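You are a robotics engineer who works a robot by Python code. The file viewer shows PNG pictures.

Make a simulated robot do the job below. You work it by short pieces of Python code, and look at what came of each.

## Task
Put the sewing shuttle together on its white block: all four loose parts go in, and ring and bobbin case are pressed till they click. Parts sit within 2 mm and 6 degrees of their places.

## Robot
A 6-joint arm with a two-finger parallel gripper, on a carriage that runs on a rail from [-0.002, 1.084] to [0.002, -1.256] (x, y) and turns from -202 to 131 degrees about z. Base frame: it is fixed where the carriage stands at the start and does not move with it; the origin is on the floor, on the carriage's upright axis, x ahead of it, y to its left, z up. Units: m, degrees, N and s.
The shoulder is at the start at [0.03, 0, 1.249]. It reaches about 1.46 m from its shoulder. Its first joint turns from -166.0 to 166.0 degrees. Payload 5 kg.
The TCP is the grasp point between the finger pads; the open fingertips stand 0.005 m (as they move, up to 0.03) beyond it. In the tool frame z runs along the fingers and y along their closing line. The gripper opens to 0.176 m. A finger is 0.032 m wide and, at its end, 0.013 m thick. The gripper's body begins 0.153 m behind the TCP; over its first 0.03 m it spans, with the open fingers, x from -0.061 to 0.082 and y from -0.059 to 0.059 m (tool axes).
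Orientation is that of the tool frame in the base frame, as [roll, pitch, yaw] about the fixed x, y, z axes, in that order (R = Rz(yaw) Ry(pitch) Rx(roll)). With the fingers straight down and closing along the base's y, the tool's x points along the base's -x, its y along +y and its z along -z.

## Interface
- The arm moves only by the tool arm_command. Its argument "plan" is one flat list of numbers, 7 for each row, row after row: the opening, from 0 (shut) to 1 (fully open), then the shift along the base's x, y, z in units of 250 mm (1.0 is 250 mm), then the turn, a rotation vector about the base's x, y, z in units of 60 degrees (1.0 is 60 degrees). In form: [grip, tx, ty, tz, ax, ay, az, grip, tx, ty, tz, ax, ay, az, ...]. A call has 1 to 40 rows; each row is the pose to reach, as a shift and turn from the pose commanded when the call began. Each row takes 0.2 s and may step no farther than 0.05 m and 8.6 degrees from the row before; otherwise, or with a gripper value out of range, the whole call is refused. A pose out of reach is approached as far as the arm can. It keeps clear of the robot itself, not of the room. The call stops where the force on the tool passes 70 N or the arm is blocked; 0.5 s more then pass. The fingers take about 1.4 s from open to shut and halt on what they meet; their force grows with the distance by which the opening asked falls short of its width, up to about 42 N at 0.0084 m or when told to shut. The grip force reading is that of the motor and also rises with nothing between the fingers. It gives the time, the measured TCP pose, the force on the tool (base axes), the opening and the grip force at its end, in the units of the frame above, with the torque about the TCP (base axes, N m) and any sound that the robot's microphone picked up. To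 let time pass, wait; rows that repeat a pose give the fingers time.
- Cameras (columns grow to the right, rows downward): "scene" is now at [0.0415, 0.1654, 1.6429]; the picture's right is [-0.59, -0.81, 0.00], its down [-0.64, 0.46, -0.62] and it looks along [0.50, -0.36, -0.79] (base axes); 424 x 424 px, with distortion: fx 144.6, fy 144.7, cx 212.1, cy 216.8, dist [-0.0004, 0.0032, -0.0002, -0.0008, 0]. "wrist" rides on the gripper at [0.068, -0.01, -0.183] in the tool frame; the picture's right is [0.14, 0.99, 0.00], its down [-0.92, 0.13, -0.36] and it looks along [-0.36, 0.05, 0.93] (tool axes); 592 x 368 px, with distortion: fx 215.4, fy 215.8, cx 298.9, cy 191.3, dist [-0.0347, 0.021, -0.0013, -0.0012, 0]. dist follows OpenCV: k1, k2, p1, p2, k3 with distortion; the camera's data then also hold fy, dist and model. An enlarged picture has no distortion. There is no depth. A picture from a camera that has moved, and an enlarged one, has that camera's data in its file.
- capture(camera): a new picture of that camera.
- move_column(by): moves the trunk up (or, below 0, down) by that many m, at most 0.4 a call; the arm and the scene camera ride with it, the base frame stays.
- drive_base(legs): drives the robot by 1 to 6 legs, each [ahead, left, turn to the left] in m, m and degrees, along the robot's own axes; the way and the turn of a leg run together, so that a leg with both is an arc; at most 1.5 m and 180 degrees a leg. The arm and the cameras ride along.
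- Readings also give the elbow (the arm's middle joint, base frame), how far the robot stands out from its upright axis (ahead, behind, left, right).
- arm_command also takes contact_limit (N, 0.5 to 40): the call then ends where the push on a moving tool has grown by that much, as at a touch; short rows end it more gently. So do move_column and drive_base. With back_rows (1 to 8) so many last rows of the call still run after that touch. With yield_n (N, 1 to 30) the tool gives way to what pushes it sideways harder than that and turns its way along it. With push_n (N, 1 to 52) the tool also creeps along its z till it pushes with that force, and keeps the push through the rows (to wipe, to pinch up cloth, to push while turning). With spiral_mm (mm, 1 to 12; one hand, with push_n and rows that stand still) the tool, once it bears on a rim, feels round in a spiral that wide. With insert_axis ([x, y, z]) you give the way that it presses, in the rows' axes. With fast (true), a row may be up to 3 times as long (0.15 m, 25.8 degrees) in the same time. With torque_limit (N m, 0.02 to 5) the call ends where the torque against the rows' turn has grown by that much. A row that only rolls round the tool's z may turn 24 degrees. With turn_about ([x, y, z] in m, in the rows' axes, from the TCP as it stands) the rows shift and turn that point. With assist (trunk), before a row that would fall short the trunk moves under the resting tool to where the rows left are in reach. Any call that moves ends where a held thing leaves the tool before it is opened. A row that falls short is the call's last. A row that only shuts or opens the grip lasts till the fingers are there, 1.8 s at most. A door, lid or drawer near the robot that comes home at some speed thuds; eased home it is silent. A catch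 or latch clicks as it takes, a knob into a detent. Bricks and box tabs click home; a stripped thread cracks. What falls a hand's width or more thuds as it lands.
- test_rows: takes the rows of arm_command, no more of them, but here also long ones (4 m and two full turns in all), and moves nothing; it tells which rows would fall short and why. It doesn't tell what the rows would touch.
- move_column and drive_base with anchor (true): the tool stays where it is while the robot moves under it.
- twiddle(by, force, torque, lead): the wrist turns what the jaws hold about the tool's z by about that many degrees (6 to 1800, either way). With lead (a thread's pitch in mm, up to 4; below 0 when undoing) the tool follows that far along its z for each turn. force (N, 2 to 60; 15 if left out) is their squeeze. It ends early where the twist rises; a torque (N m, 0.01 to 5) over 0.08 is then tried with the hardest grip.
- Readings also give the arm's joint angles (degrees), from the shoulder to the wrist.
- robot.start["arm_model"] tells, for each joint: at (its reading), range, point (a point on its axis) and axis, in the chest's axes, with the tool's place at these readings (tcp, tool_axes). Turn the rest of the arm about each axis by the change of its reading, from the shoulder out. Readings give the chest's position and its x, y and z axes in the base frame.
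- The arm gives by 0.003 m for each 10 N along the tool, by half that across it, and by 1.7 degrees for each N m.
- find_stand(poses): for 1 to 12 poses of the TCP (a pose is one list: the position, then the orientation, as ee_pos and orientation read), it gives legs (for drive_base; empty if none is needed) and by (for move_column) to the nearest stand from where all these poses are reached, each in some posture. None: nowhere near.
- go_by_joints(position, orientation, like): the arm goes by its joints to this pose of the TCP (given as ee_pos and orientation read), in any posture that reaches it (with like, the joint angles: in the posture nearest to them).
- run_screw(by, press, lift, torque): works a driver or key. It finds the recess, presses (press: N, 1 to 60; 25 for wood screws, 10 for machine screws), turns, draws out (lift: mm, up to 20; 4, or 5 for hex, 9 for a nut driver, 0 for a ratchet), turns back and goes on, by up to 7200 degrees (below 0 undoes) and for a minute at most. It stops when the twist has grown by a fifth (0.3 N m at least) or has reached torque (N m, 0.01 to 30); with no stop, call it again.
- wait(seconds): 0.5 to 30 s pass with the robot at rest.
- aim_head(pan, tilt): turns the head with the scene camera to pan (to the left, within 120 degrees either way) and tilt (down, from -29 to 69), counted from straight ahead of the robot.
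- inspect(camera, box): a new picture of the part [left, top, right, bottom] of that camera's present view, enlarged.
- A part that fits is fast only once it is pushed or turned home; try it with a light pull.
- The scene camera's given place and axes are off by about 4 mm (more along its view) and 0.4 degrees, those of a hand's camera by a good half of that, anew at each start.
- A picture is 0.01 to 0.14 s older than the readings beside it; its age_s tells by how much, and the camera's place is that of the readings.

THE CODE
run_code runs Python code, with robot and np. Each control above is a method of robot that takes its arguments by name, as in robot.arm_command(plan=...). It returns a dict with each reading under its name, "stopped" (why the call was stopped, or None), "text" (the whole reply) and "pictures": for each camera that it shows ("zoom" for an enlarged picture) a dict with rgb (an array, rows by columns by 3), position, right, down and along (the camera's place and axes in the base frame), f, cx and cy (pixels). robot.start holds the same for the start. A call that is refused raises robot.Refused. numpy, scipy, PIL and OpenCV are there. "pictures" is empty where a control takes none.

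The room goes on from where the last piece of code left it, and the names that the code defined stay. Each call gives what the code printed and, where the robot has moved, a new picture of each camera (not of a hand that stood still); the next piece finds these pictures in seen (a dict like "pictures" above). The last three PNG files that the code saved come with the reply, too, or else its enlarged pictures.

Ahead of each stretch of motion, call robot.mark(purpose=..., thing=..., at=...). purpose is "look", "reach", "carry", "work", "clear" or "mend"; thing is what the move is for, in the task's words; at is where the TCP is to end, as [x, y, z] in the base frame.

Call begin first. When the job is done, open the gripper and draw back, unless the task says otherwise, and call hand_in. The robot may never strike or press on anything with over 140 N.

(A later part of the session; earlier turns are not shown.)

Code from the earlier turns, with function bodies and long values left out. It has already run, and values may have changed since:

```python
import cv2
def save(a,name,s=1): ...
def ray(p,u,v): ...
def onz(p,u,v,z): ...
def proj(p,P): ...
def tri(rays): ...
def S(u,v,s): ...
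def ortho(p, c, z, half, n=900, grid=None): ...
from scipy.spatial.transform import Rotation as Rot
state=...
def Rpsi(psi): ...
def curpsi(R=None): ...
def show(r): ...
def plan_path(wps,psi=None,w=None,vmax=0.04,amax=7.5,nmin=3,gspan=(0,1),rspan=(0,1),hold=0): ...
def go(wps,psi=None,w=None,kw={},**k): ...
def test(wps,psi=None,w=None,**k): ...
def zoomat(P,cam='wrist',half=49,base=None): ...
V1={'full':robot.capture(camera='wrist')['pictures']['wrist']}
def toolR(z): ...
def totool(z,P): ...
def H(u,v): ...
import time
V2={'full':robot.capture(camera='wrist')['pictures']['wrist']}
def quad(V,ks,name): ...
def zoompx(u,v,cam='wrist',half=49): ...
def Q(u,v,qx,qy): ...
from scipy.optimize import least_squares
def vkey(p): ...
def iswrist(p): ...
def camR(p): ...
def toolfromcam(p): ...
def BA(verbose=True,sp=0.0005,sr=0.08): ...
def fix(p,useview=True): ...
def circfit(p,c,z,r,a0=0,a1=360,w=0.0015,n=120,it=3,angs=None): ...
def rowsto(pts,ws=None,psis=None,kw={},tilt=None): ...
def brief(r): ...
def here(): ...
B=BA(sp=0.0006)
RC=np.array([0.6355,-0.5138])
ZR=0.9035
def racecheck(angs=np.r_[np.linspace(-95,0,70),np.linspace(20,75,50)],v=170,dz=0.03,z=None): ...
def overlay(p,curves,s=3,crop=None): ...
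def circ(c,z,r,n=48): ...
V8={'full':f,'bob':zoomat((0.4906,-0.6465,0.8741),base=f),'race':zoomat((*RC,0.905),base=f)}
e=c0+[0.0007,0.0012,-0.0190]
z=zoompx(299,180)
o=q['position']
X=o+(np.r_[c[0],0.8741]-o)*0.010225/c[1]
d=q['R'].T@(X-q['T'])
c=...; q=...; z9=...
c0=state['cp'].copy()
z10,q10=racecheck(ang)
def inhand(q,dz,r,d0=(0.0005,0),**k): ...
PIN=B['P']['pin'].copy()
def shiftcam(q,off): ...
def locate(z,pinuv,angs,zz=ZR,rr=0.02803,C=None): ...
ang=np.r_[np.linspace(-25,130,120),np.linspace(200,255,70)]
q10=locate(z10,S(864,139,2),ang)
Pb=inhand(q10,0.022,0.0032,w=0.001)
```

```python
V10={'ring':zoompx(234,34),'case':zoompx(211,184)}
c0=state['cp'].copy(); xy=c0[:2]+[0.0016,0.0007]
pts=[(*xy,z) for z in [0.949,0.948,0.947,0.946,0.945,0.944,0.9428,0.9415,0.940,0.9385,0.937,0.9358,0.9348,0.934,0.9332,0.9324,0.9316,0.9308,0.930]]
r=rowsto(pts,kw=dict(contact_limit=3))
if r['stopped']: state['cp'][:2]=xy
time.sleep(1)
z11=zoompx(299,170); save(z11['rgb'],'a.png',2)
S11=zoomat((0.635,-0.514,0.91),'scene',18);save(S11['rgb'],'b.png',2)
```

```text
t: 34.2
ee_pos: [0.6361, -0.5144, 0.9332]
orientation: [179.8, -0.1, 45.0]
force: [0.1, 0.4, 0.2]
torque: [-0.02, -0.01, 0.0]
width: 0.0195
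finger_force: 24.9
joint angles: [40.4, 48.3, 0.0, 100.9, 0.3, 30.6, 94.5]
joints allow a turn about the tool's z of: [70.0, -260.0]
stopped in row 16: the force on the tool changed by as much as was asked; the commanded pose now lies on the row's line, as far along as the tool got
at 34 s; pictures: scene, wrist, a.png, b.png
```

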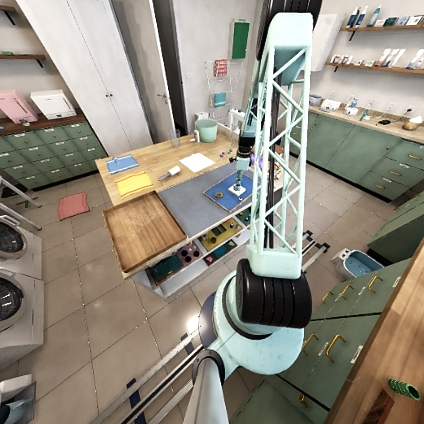

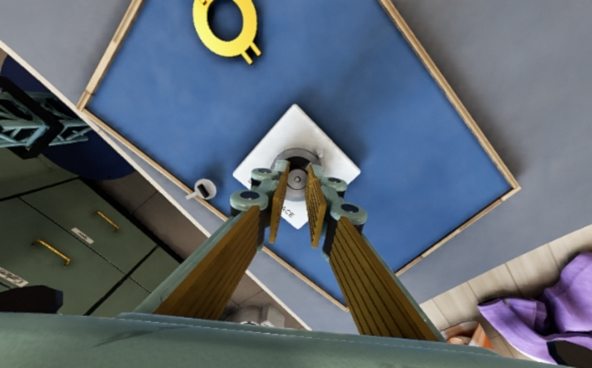

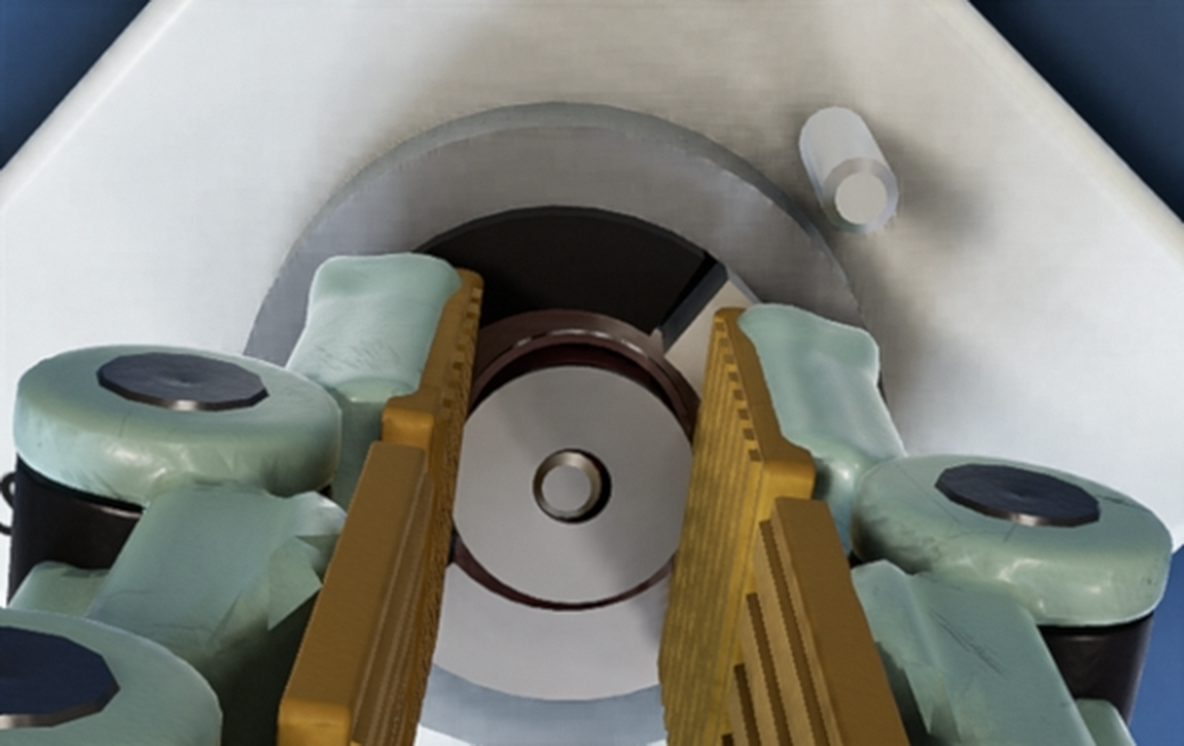

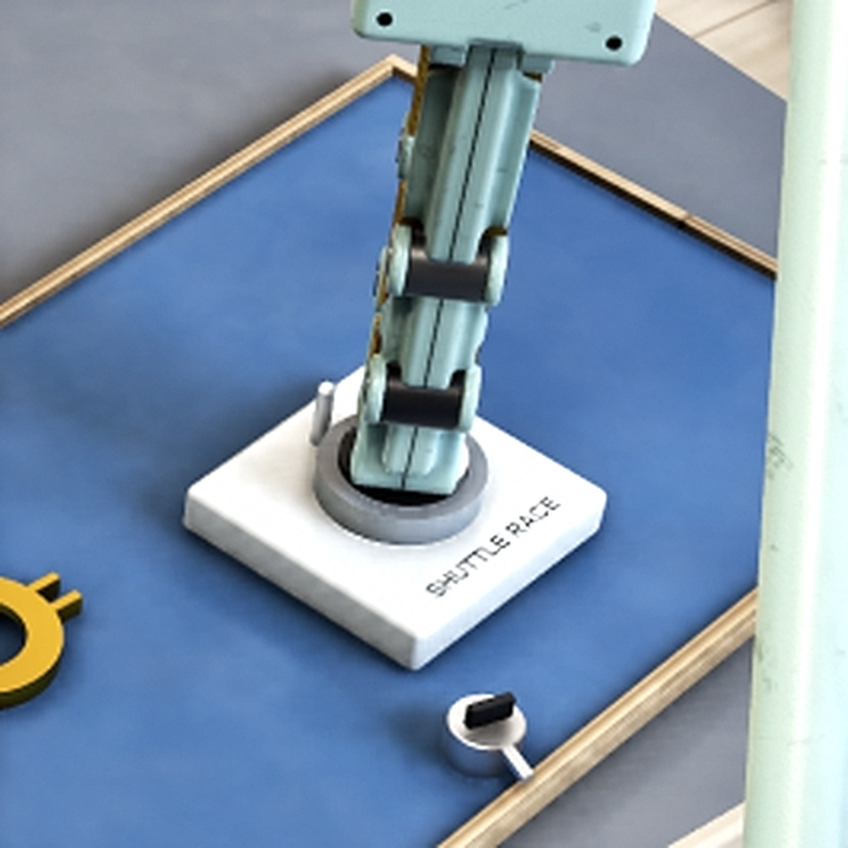

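```python
robot.mark(purpose='clear',thing='bobbin',at=[0.636,-0.514,0.945])
state['cp']=np.array([0.6360,-0.5142,0.9333])
c0=state['cp'].copy()
r=rowsto([c0+[0,0,0.0006]],ws=[0.029])
assert r['width']>0.025
robot.mark(purpose='reach',thing='ring',at=[0.6691,-0.3642,0.903])
r=go([(c0[0],c0[1],0.985),(0.6691,-0.3642,0.975),(0.6691,-0.3642,0.922)],-87.5,0.070,vmax=0.033,rspan=(0.2,0.9),gspan=(0.2,0.7))
time.sleep(1)
GC=np.array([0.6691,-0.3642])
def ringrel(z,guess=GC,zz=0.8823):
    q=fix(z,False); c=circfit(q,guess,zz,0.0164,w=0.003,it=5)
    o=q['position']; X=o+(np.r_[c[0],zz]-o)*0.01641/c[1]; print('T',q['T'].round(4),c,'rel base',((X-q['T'])*1e3).round(2),'rel tool',(q['R'].T@(X-q['T'])*1e3).round(2)); return q,X
z12=zoompx(299,178); q12,X=ringrel(z12)
f=here(); V12={'race':zoomat((*RC,0.907),base=f,half=62)}
save(z12['rgb'],'a.png',2);save(V12['race']['rgb'],'b.png',2)
S12=zoomat((0.635,-0.514,0.91),'scene',18);save(S12['rgb'],'c.png',2)
```

```text
t: 34.8
ee_pos: [0.6363, -0.5141, 0.934]
orientation: [179.7, 0.0, 45.0]
force: [-0.4, 0.1, 1.4]
torque: [-0.01, -0.01, 0.0]
width: 0.0288
finger_force: 0.0
joint angles: [40.4, 48.3, 0.0, 100.9, 0.2, 30.6, 94.5]
joints allow a turn about the tool's z of: [70.0, -260.0]
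11 rows
t: 37.4
ee_pos: [0.6681, -0.3645, 0.9218]
orientation: [-180.0, -0.1, 92.6]
force: [-0.3, -0.4, -0.4]
torque: [-0.01, 0.0, -0.02]
width: 0.0698
finger_force: 0.2
joint angles: [29.7, 46.3, 0.0, 109.3, 0.0, 24.3, 57.8]
elbow: [0.4654, -0.2481, 1.6645]
joints allow a turn about the tool's z of: [110.0, -230.0]
trunk travel left (down, up): [-0.216, 0.134]
robot x, y, heading: [-0.0021, -0.0024, 0.3]
stands out: [0.74, 0.247, 1.314, 1.486]
chest position: [0.0, -0.0, 1.2483]
chest axes: [[1.0, 0.0, 0.0001], [0.0, 1.0, 0.0], [-0.0001, 0.0, 1.0]]
head pan, tilt: [-36.0, 51.9]
T [ 0.6703 -0.3657  0.9223] (array([ 0.67029, -0.36491]), np.float64(0.01638), 0.021) rel base [  0.06   0.67 -40.45] rel tool [6.900e-01 1.000e-02 4.045e+01]
TCP by camera [ 0.6703 -0.3657  0.9223] [1.799e+02 2.000e-02 9.258e+01]
at 37 s; pictures: scene, wrist, a.png, b.png, c.png
```

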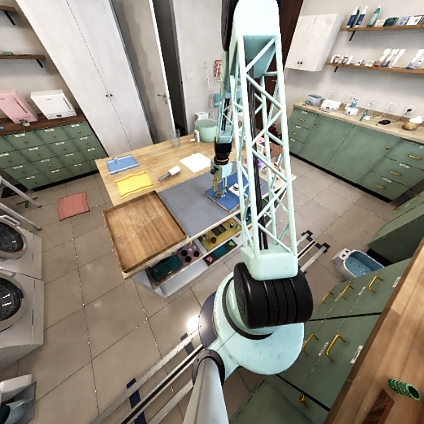

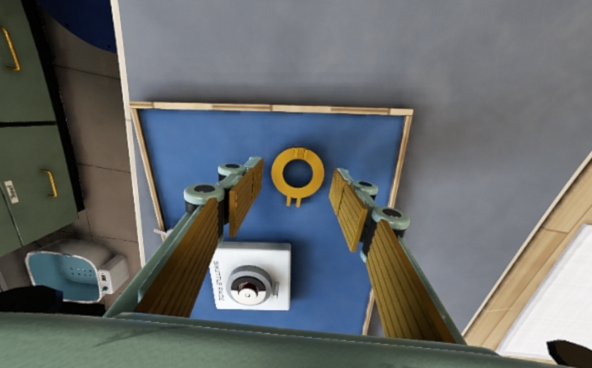

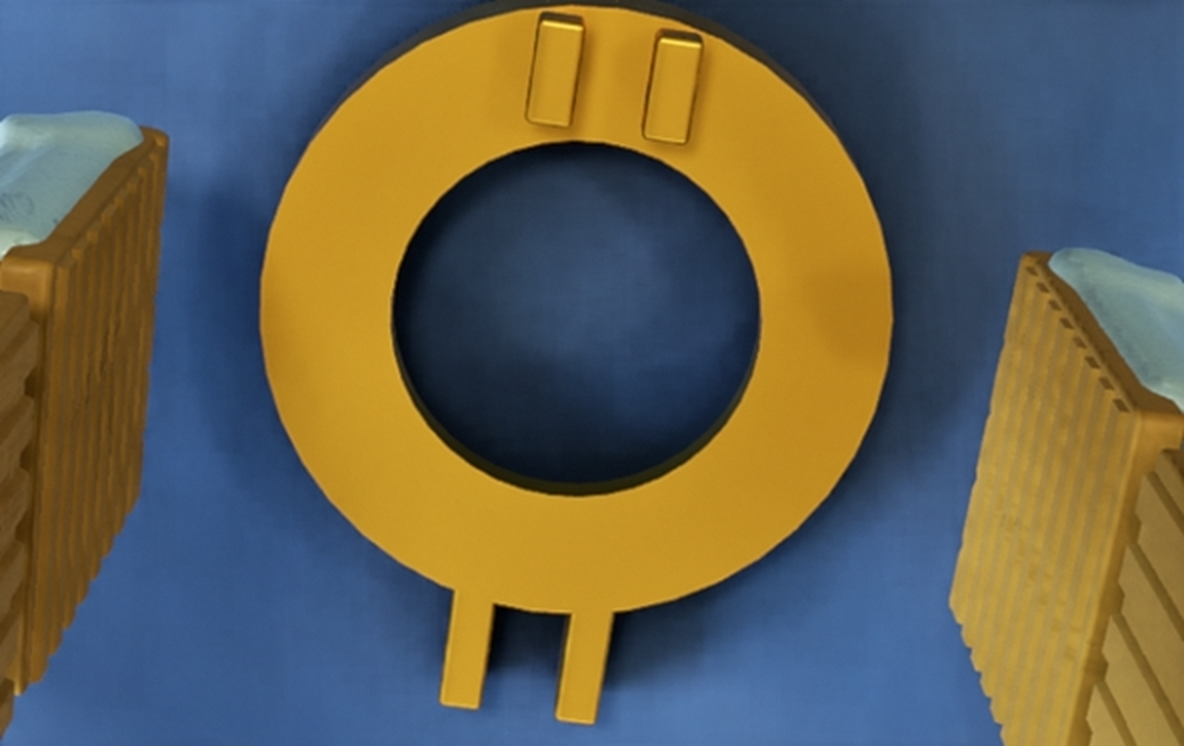

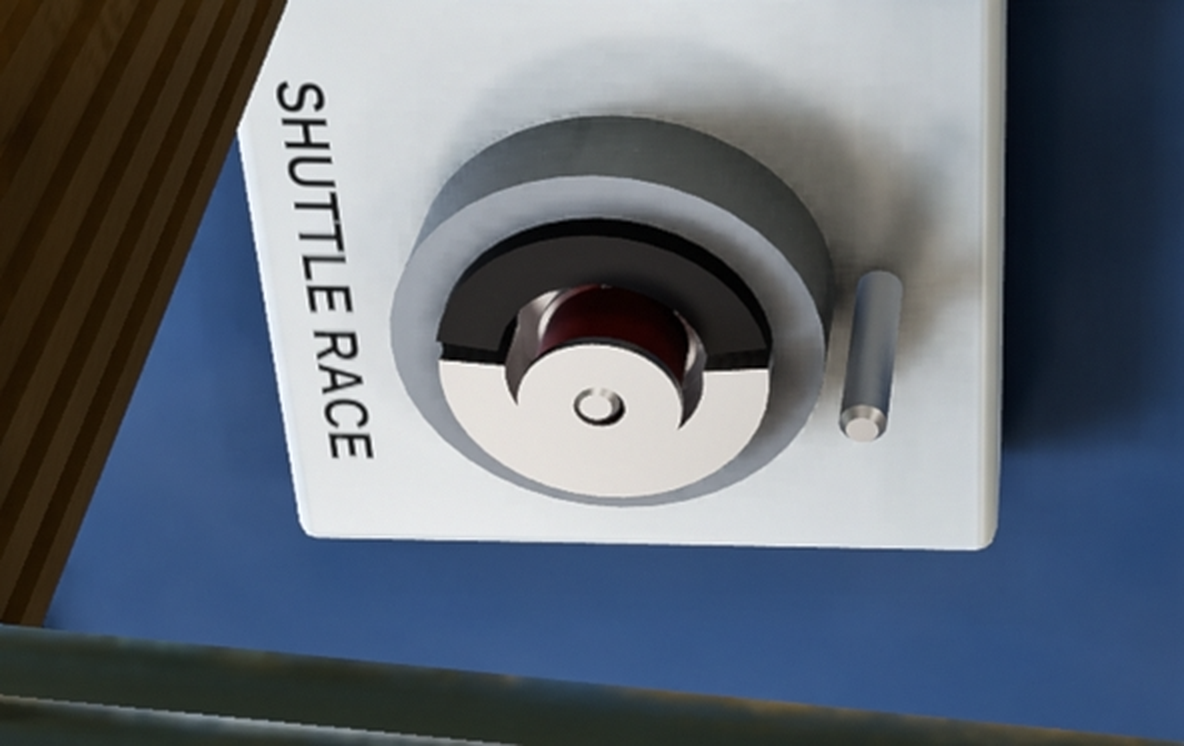

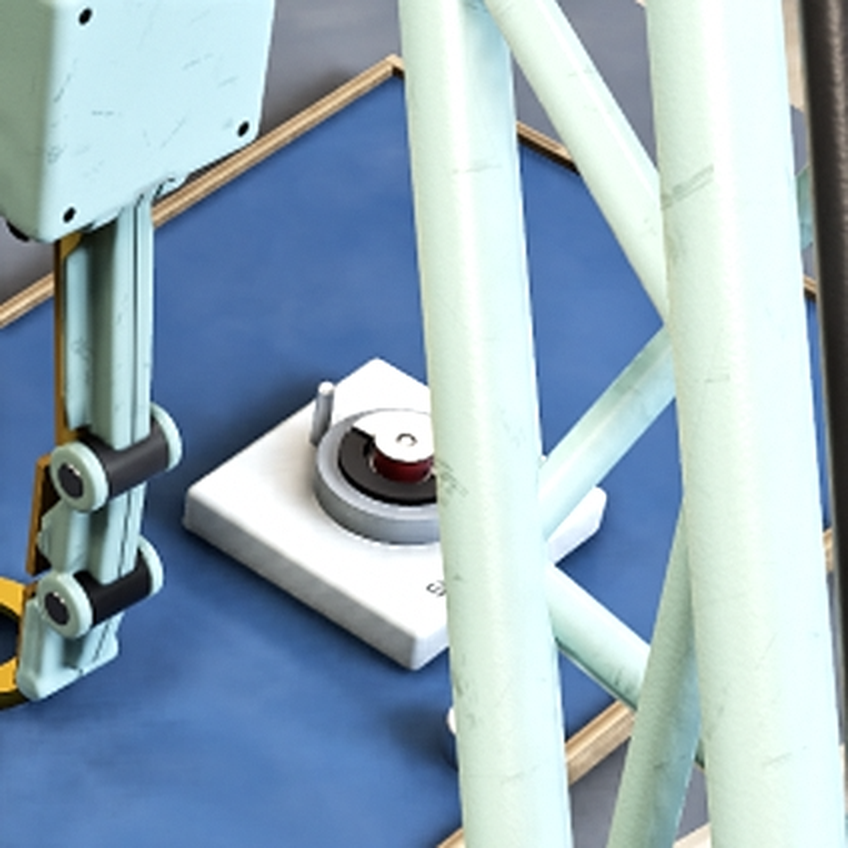

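```python
c0=state['cp'].copy(); e=c0+[0.0,0.0006,-0.0203]
r=rowsto([c0+(e-c0)*np.array([min(1,2*s),min(1,2*s),s]) for s in (0.2,0.5,0.8,0.96,1.0,1.0,1.0)],ws=[0.070,0.068,0.066,0.066,0.066,0.066,0.046])
time.sleep(0.5)
z13=zoompx(299,185,half=56); q13,X13=ringrel(z13)
save(z13['rgb'],'a.png',2)
```

```text
t: 39.3
ee_pos: [0.6697, -0.3636, 0.9017]
orientation: [-180.0, -0.1, 92.5]
force: [-0.2, 0.7, 0.1]
mean force: [0.19, -0.01, 0.04]
torque: [-0.01, -0.01, 0.01]
width: 0.0556
finger_force: 37.7
joint angles: [29.6, 47.9, 0.0, 109.4, 0.0, 22.7, 57.9]
joints allow a turn about the tool's z of: [110.0, -230.0]
T [ 0.6707 -0.3646  0.9023] (array([ 0.67052, -0.36481]), np.float64(0.0164), 0.021) rel base [ -0.21  -0.21 -20.15] rel tool [-0.18 -0.16 20.15]
at 39 s; pictures: scene, wrist, a.png
```

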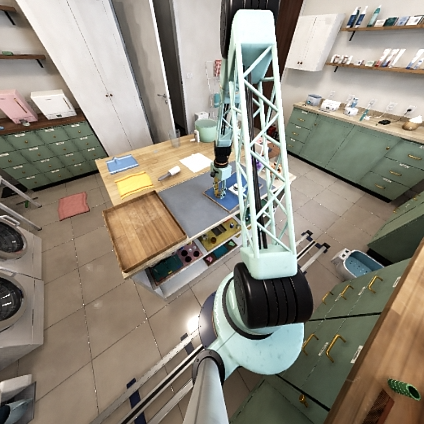

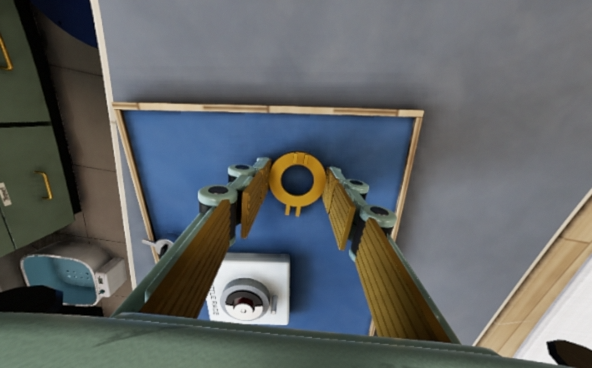

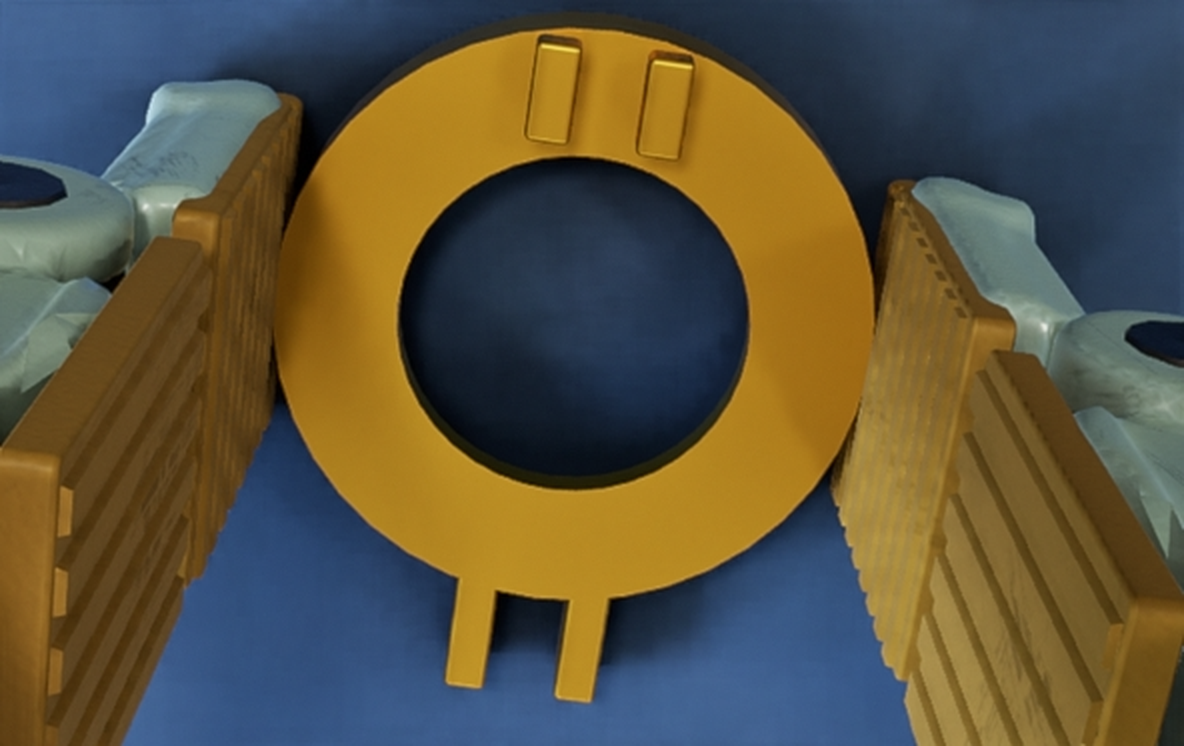

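```python
fk=np.mean([onz(q13,*S(u,v,2),X13[2]) for u,v in [(445,684),(482,688),(555,698),(592,702)]],0)-X13
fa=np.degrees(np.arctan2(fk[1],fk[0])); pa=np.degrees(np.arctan2(*(PIN[:2]-RC)[::-1])); print(fk,fa,pa)
psi=state['psi']+(pa-fa); print(psi)
robot.mark(purpose='carry',thing='ring',at=[0.6355,-0.5138,0.932])
c0=state['cp'].copy()
r=go([(c0[0],c0[1],0.975),(0.6355,-0.5138,0.985),(0.6355,-0.5138,0.948)],psi,vmax=0.03,rspan=(0.1,0.92),amax=8)
time.sleep(1)
z14=zoompx(299,182,half=56); f=here()
save(z14['rgb'],'a.png',2.5)
S14=zoomat((0.635,-0.514,0.91),'scene',18);save(S14['rgb'],'c.png',2)
```

```text
[ 0.00156828 -0.03867182  0.        ] -87.67772311872207 9.259899165089529
9.437622283811606
18 rows
t: 43.2
ee_pos: [0.6361, -0.513, 0.9476]
orientation: [-179.8, 0.2, -170.4]
force: [-0.7, -0.1, -1.4]
torque: [-0.04, -0.02, -0.01]
width: 0.0556
finger_force: 37.8
joint angles: [40.3, 47.3, 0.0, 100.9, 0.0, 31.7, -49.8]
elbow: [0.4167, -0.3305, 1.6594]
joints allow a turn about the tool's z of: [220.0, -120.0]
trunk travel left (down, up): [-0.216, 0.134]
robot x, y, heading: [-0.0021, -0.0024, 0.3]
stands out: [0.708, 0.247, 1.314, 1.486]
chest position: [0.0002, -0.0001, 1.2483]
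chest axes: [[1.0, 0.0, -0.0001], [0.0, 1.0, 0.0], [0.0001, 0.0, 1.0]]
head pan, tilt: [-36.0, 51.9]
TCP by camera [ 0.6363 -0.5134  0.9495] [-1.7986e+02  1.1000e-01 -1.7056e+02]
at 43 s; pictures: scene, wrist, a.png, c.png
```

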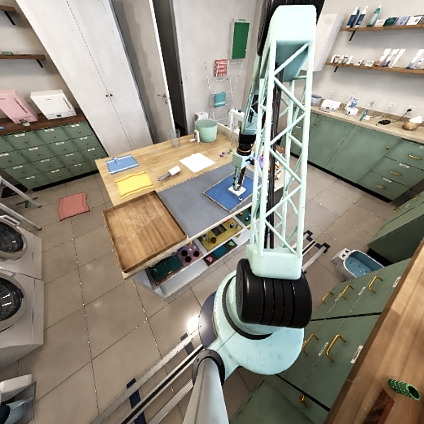

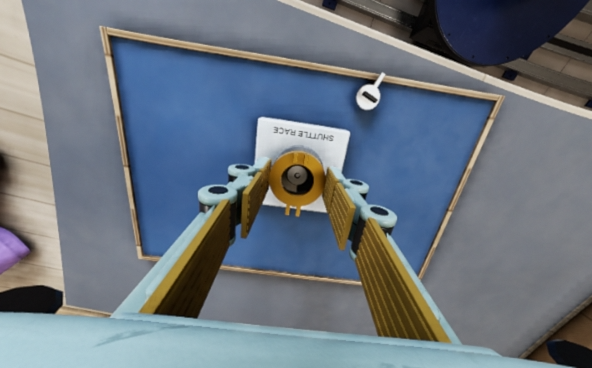

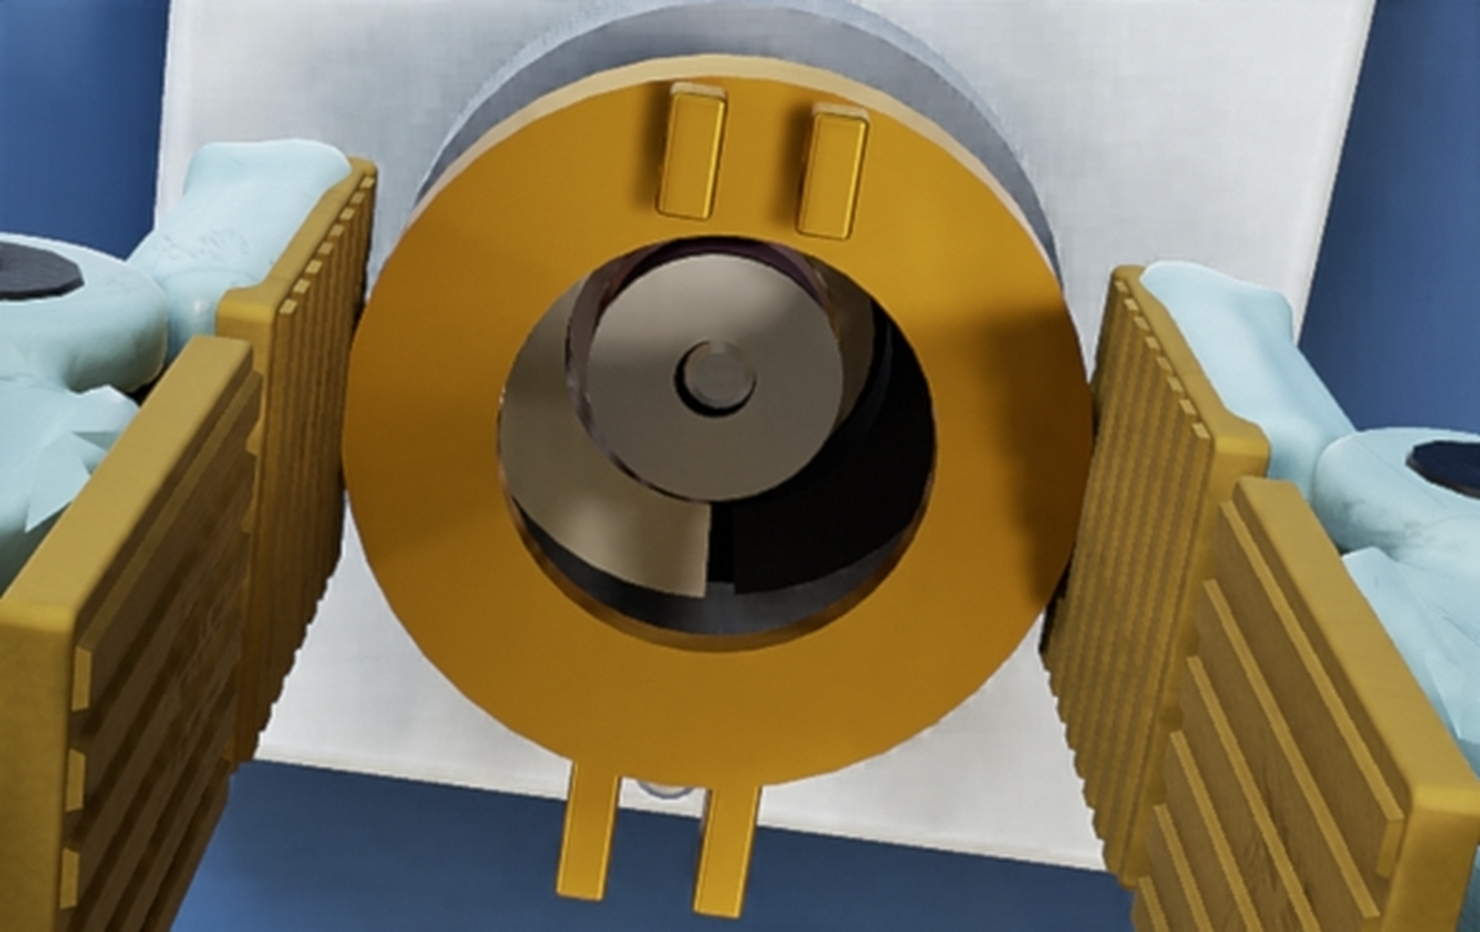

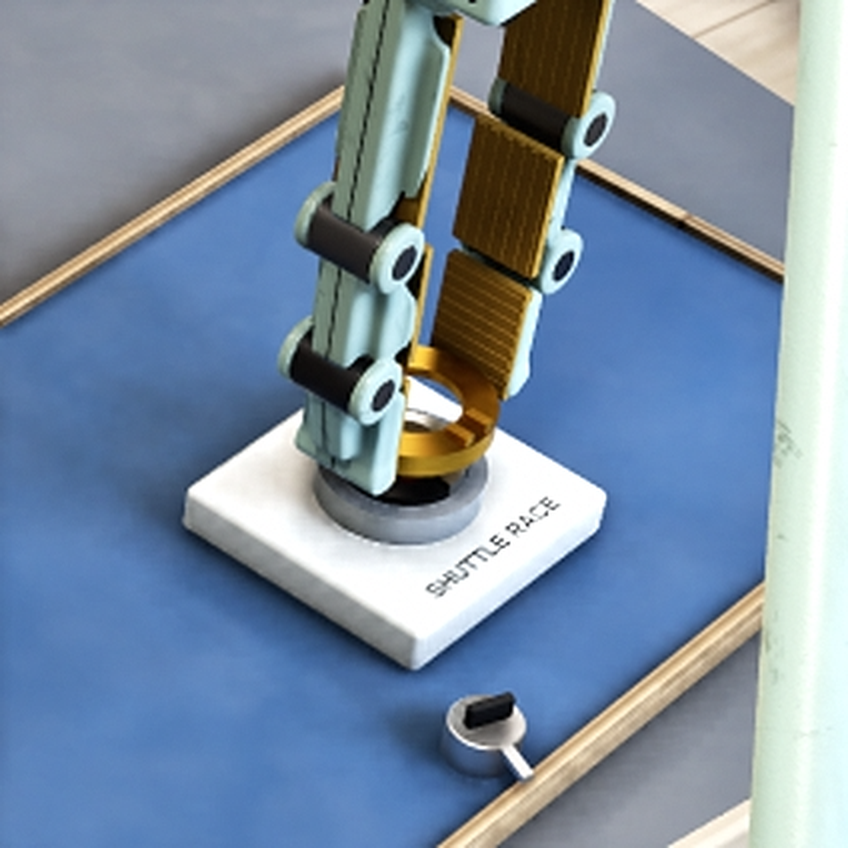

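```python
LM={'text':(np.array([0.5985,-0.525,0.8927]),fix(V2['blk2']),0.011),'text2':(np.array([0.602,-0.545,0.8927]),fix(V2['blk2']),0.010),
    'trNR':(B['P']['trNR'],fix(V1['trNR']),0.008),'trNL':(B['P']['trNL'],fix(V1['trNL']),0.008),'trFL':(B['P']['trFL'],fix(V1['trFL']),0.008),'trFR':(B['P']['trFR'],fix(V1['trFR']),0.006)}
def gradim(a):
    g=cv2.GaussianBlur(a.astype(np.float32),(0,0),1.5)
    return np.sqrt((cv2.Sobel(g,cv2.CV_32F,1,0)**2+cv2.Sobel(g,cv2.CV_32F,0,1)**2).sum(2))
def pnp(keys=None):
    full=fix(robot.capture(camera='wrist')['pictures']['wrist'],False); data=[]
    for k in keys or LM:
        P,ref,h=LM[k]; u,v=proj(full,P)[0]
        if not(8<u<584 and 8<v<310): continue
        q=fix(zoompx(u,v),False); n=int(round(2*h/1e-4))
        A=gradim(ortho(ref,P,P[2],h,n)); Bm=gradim(ortho(q,P,P[2],h+0.004,n+80))
        m=cv2.matchTemplate(Bm,A,cv2.TM_CCOEFF_NORMED); i,j=np.unravel_index(m.argmax(),m.shape)
        X=P+np.array([-(i-40)*1e-4,-(j-40)*1e-4,0])
        if m.max()>0.7: data.append((k,P,X-q['position'],m.max()))
    o=full['position']
    def res(x):
        R=Rot.from_rotvec(x[3:]).as_matrix(); out=[x[:3]/0.0015,x[3:]/np.radians(0.07)]
        for k,P,d,_ in data:
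            d=R@d; oo=o+x[:3]; out.append(((oo+d*(P[2]-oo[2])/d[2])-P)[:2]/(0.0001 if k.startswith('text') else 0.0003))
        return np.concatenate(out)
    s=least_squares(res,np.zeros(6),x_scale=1e-3,loss='soft_l1')
    print([(k,round(float(c),2)) for k,_,_,c in data],(s.x[:3]*1e3).round(2),np.degrees(s.x[3:]).round(2),s.fun[6:].round(1))
    def ap(z):
        q=fix(z,False); R=Rot.from_rotvec(s.x[3:]).as_matrix()
        q['T']=o+s.x[:3]+R@(q['T']-o); q['position']=o+s.x[:3]; q['R']=R@q['R']
        for a in ('right','down','along'): q[a]=R@q[a]
        return q
    return ap
ap=pnp(); q14=ap(z14); print(q14['T'])
print('race',circfit(q14,RC,ZR,0.028,135,245,w=0.0007))
print('drvFo',onz(q14,*S(734,594,2.5),0.9064),B['P']['drvFo'])
print('bobbin',circfit(q14,RC,0.9112,0.0102,w=0.001))
Pg=inhand(q14,0.02015,0.0164,d0=(0,0),w=0.0007,angs=np.linspace(100,280,90));inhand(q14,0.02015,0.028,d0=(0,0),w=0.0007)
fk=np.mean([onz(q14,*S(u,v,2.5),Pg[2]) for u,v in [(556,894),(603,899),(694,913),(741,918)]],0); print(Pg,fk,np.degrees(np.arctan2(*(fk-Pg)[:2][::-1])))
print('pin edge',onz(q14,*S(668,799,2.5),0.9145),PIN)
V14={'case':ap(zoompx(370,93))}
save(ortho(q14,RC+[0.005,0],0.9145,0.04,1000,0.005),'b.png');save(V14['case']['rgb'],'a.png',2)
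```

```text
[('text', 0.95), ('text2', 0.99), ('trNR', 0.88), ('trFR', 0.96)] [-0.07 -0.48 -0.96] [0.01 0.   0.01] [-0.   0.2 -0.1  0.1  1.  -0.2 -0.4 -0.8]
[ 0.63616375 -0.51389272  0.94854593]
race (array([ 0.63537, -0.51375]), np.float64(0.02794), 0.022)
drvFo [ 0.65544794 -0.50682848  0.9064    ] [ 0.655654   -0.50682495  0.90635369]
bobbin (array([ 0.63643, -0.51444]), np.float64(0.01028), 0.024)
held (array([ 0.63644, -0.51407]), np.float64(0.01641), 0.021) tool [-0.2  -0.17 20.15]
held (array([ 0.63644, -0.51407]), np.float64(0.02797), 0.04) tool [-0.2  -0.17 20.15]
[ 0.63644    -0.51407     0.92839603] [ 0.6746173  -0.50780649  0.92839603] 9.317148605885334
pin edge [ 0.67165984 -0.50748108  0.9145    ] [ 0.66903437 -0.50833263  0.91541732]
at 43 s; pictures: b.png, a.png
```

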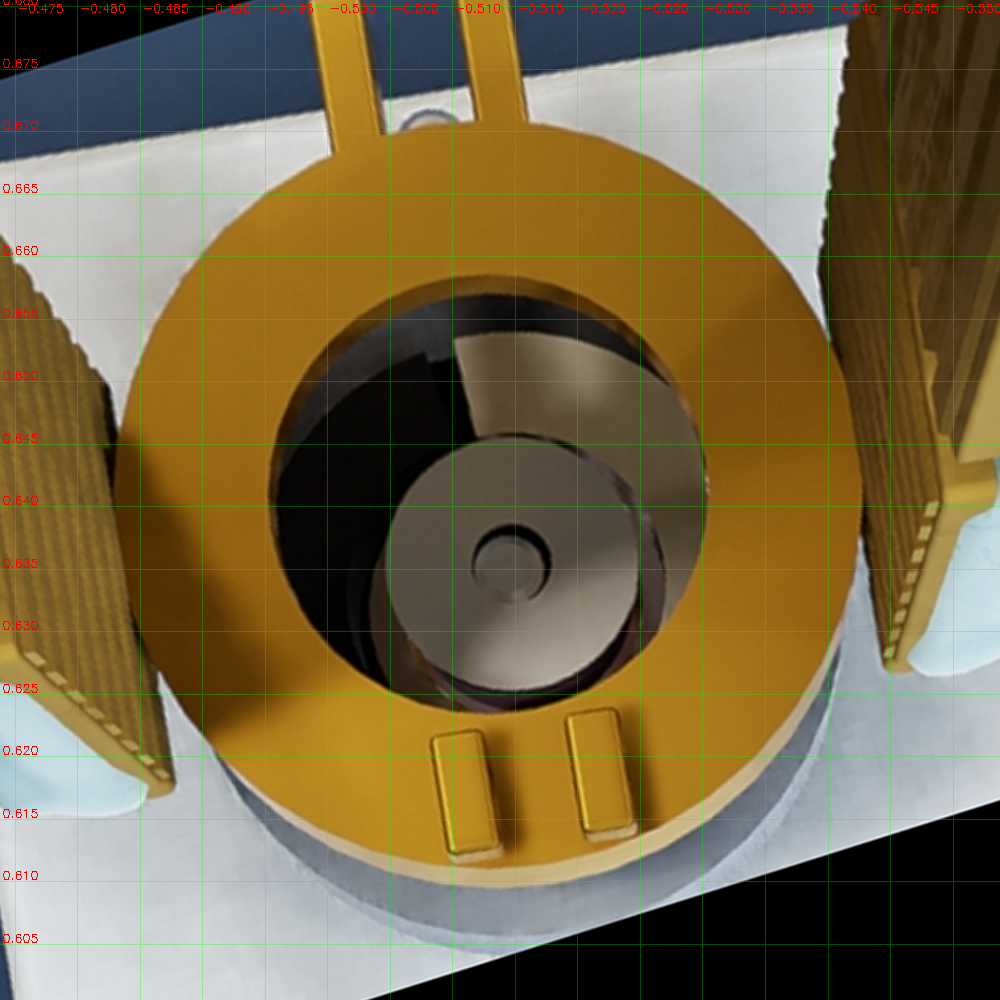

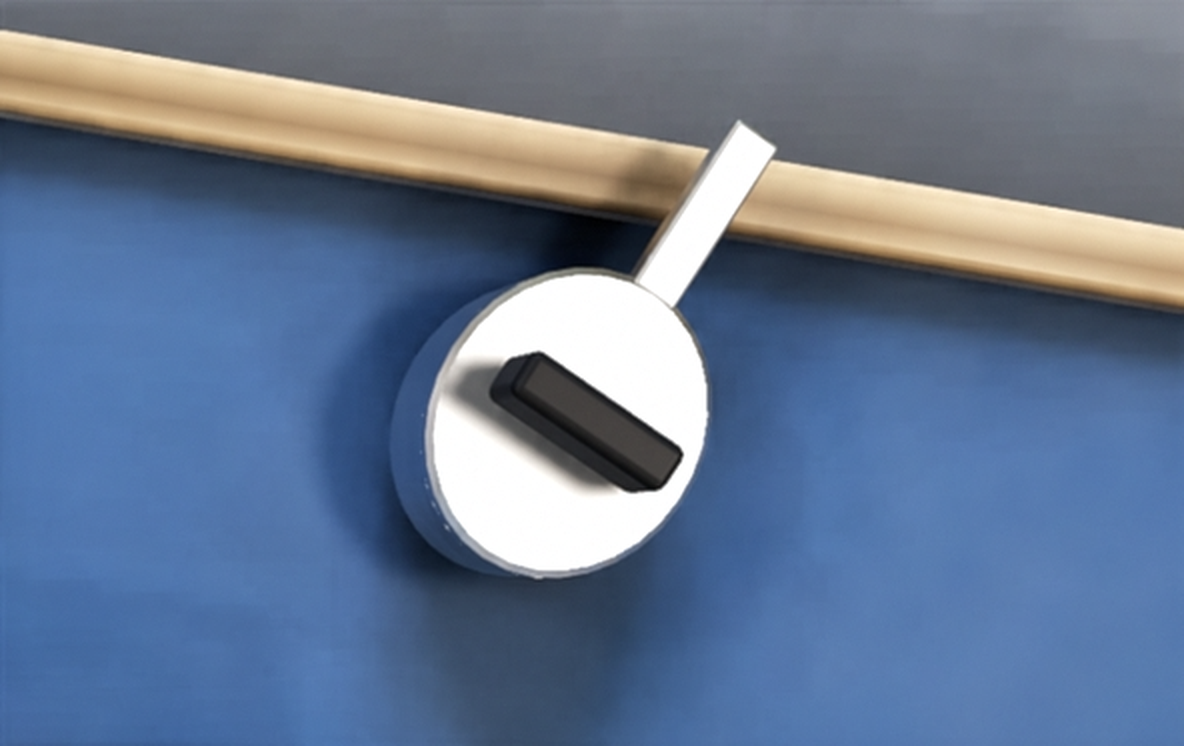

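```python
c0=state['cp'].copy(); xy=c0[:2]+[-0.0009,0.0002]
pts=[(*xy,z) for z in [0.947,0.9455,0.944,0.9425,0.941,0.9395,0.938,0.9368,0.9358,0.935,0.9342,0.9334,0.9326,0.9318,0.931,0.9302,0.9294,0.9286]]
r=rowsto(pts,kw=dict(contact_limit=4))
if r['stopped']: state['cp'][:2]=xy
time.sleep(1)
z15=zoompx(299,182,half=56); ap=pnp(); q15=ap(z15); print(q15['T'])
inhand(q15,0.02015,0.028,d0=(0,0),w=0.0007)
save(z15['rgb'],'a.png',2.5)
S15=zoomat((0.635,-0.514,0.91),'scene',18);save(S15['rgb'],'c.png',2)
```

```text
t: 47.3
ee_pos: [0.6354, -0.5137, 0.9305]
orientation: [-179.9, 0.2, -170.5]
force: [-0.9, 0.5, -2.0]
torque: [0.04, 0.03, 0.01]
width: 0.0556
finger_force: 38.0
joint angles: [40.3, 48.4, 0.0, 101.1, 0.1, 30.4, -49.8]
joints allow a turn about the tool's z of: [220.0, -120.0]
heard: snap
stopped in row 18: the force on the tool changed by as much as was asked; the commanded pose now lies on the row's line, as far along as the tool got
[('text', 0.95), ('text2', 0.99), ('trNR', 0.86), ('trFR', 0.96)] [0.1  0.07 0.94] [ 0.   -0.02 -0.  ] [-0.1 -0.   0.   0.1  0.4 -0.2 -0.3 -0.2]
[ 0.63516467 -0.51355773  0.93148747]
held (array([ 0.63545, -0.51369]), np.float64(0.02797), 0.04) tool [-0.21 -0.16 20.15]
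at 47 s; pictures: scene, wrist, a.png, c.png
```

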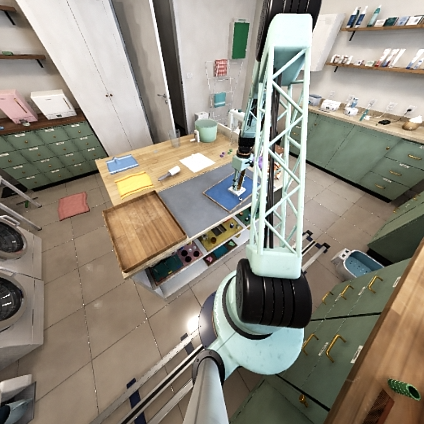

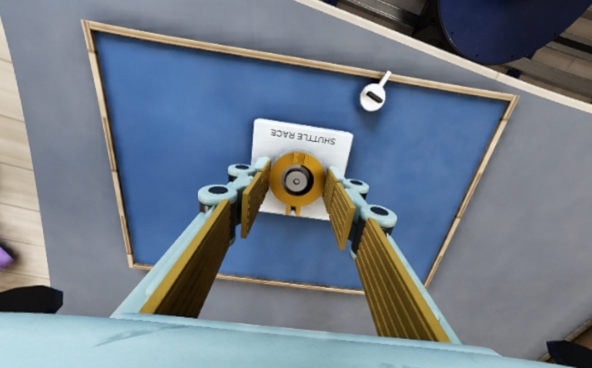

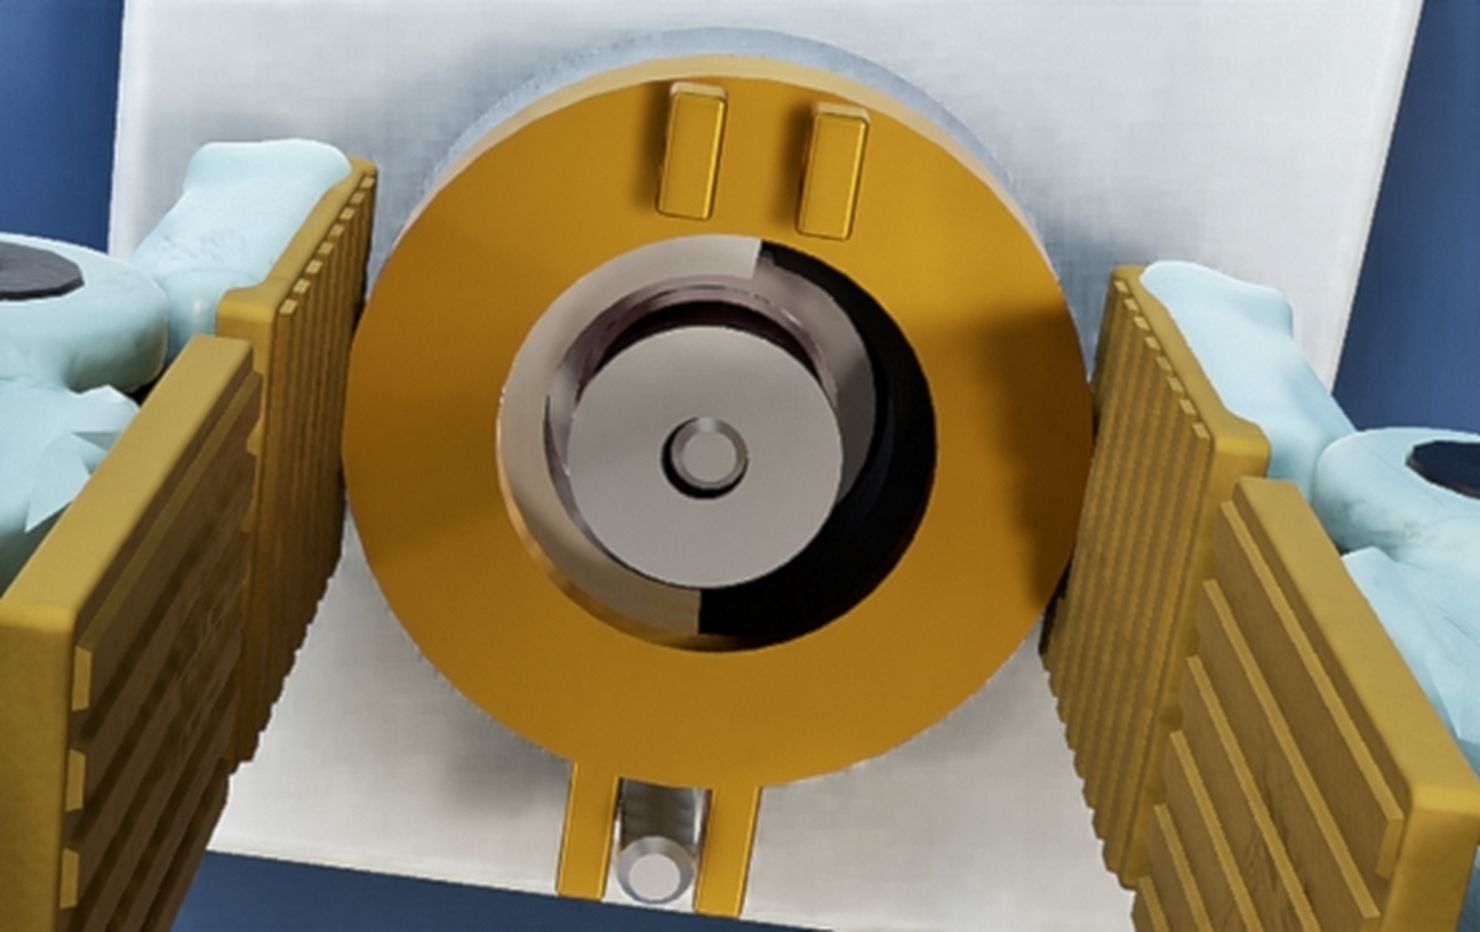

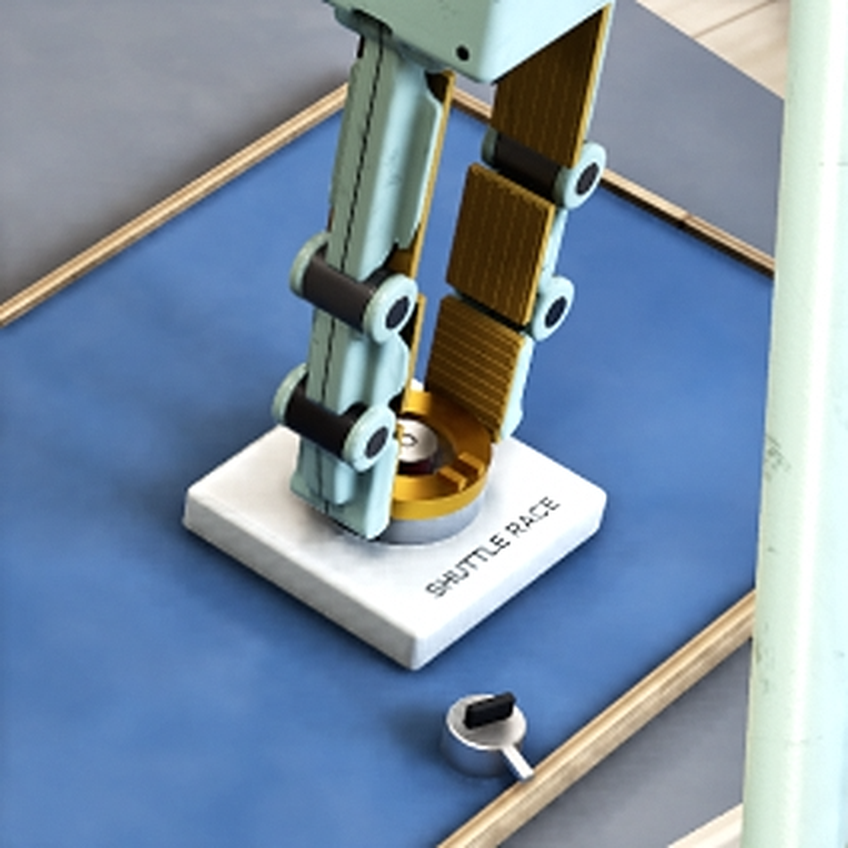

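```python
robot.mark(purpose='work',thing='ring',at=[0.6354,-0.5137,0.931])
c0=state['cp'].copy()
r=rowsto([c0+[0,0,d] for d in (-0.0015,-0.003,-0.0035,-0.0035,-0.0035)])
ap=pnp(); print(ap(zoompx(299,182,half=56))['T'])
r=rowsto([c0+[0,0,d] for d in (-0.0015,0.0,0.0008,0.0008,0.0008)])
ap=pnp(); z16=zoompx(299,182,half=56); q16=ap(z16); print(q16['T']); inhand(q16,0.02015,0.028,d0=(0,0),w=0.0007)
cring=c0
```

```text
t: 48.3
ee_pos: [0.6355, -0.5137, 0.9305]
orientation: [-179.9, 0.2, -170.5]
force: [-0.6, 1.2, 7.0]
mean force: [-0.74, 0.75, 7.51]
torque: [0.05, 0.02, 0.01]
width: 0.056
finger_force: 37.6
joint angles: [40.3, 48.5, 0.0, 101.0, 0.0, 30.4, -49.8]
joints allow a turn about the tool's z of: [220.0, -120.0]
[('text', 0.95), ('text2', 0.99), ('trNR', 0.87), ('trFR', 0.97)] [0.1  0.07 1.02] [-0.   -0.01  0.  ] [-0.1  0.   0.1  0.1  0.4 -0.1 -0.3 -0.2]
[ 0.63514433 -0.51356092  0.93146559]
t: 49.4
ee_pos: [0.6355, -0.5137, 0.9305]
orientation: [-179.9, 0.2, -170.5]
force: [0.1, 0.1, -3.2]
mean force: [0.03, 0.11, -2.75]
torque: [0.02, 0.0, 0.0]
width: 0.0559
finger_force: 38.2
joint angles: [40.3, 48.4, 0.0, 101.1, 0.0, 30.4, -49.8]
joints allow a turn about the tool's z of: [220.0, -120.0]
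[('text', 0.95), ('text2', 0.98), ('trNR', 0.87), ('trFR', 0.97)] [0.1  0.07 1.02] [-0.   -0.01  0.  ] [-0.1  0.   0.1  0.1  0.4 -0.1 -0.3 -0.2]
[ 0.63511813 -0.51354657  0.93155841]
held (array([ 0.6354 , -0.51367]), np.float64(0.02797), 0.04) tool [-0.22 -0.16 20.15]
at 49 s; pictures: scene, wrist, 151_zoom.png, 152_zoom.png, 153_zoom.png
```

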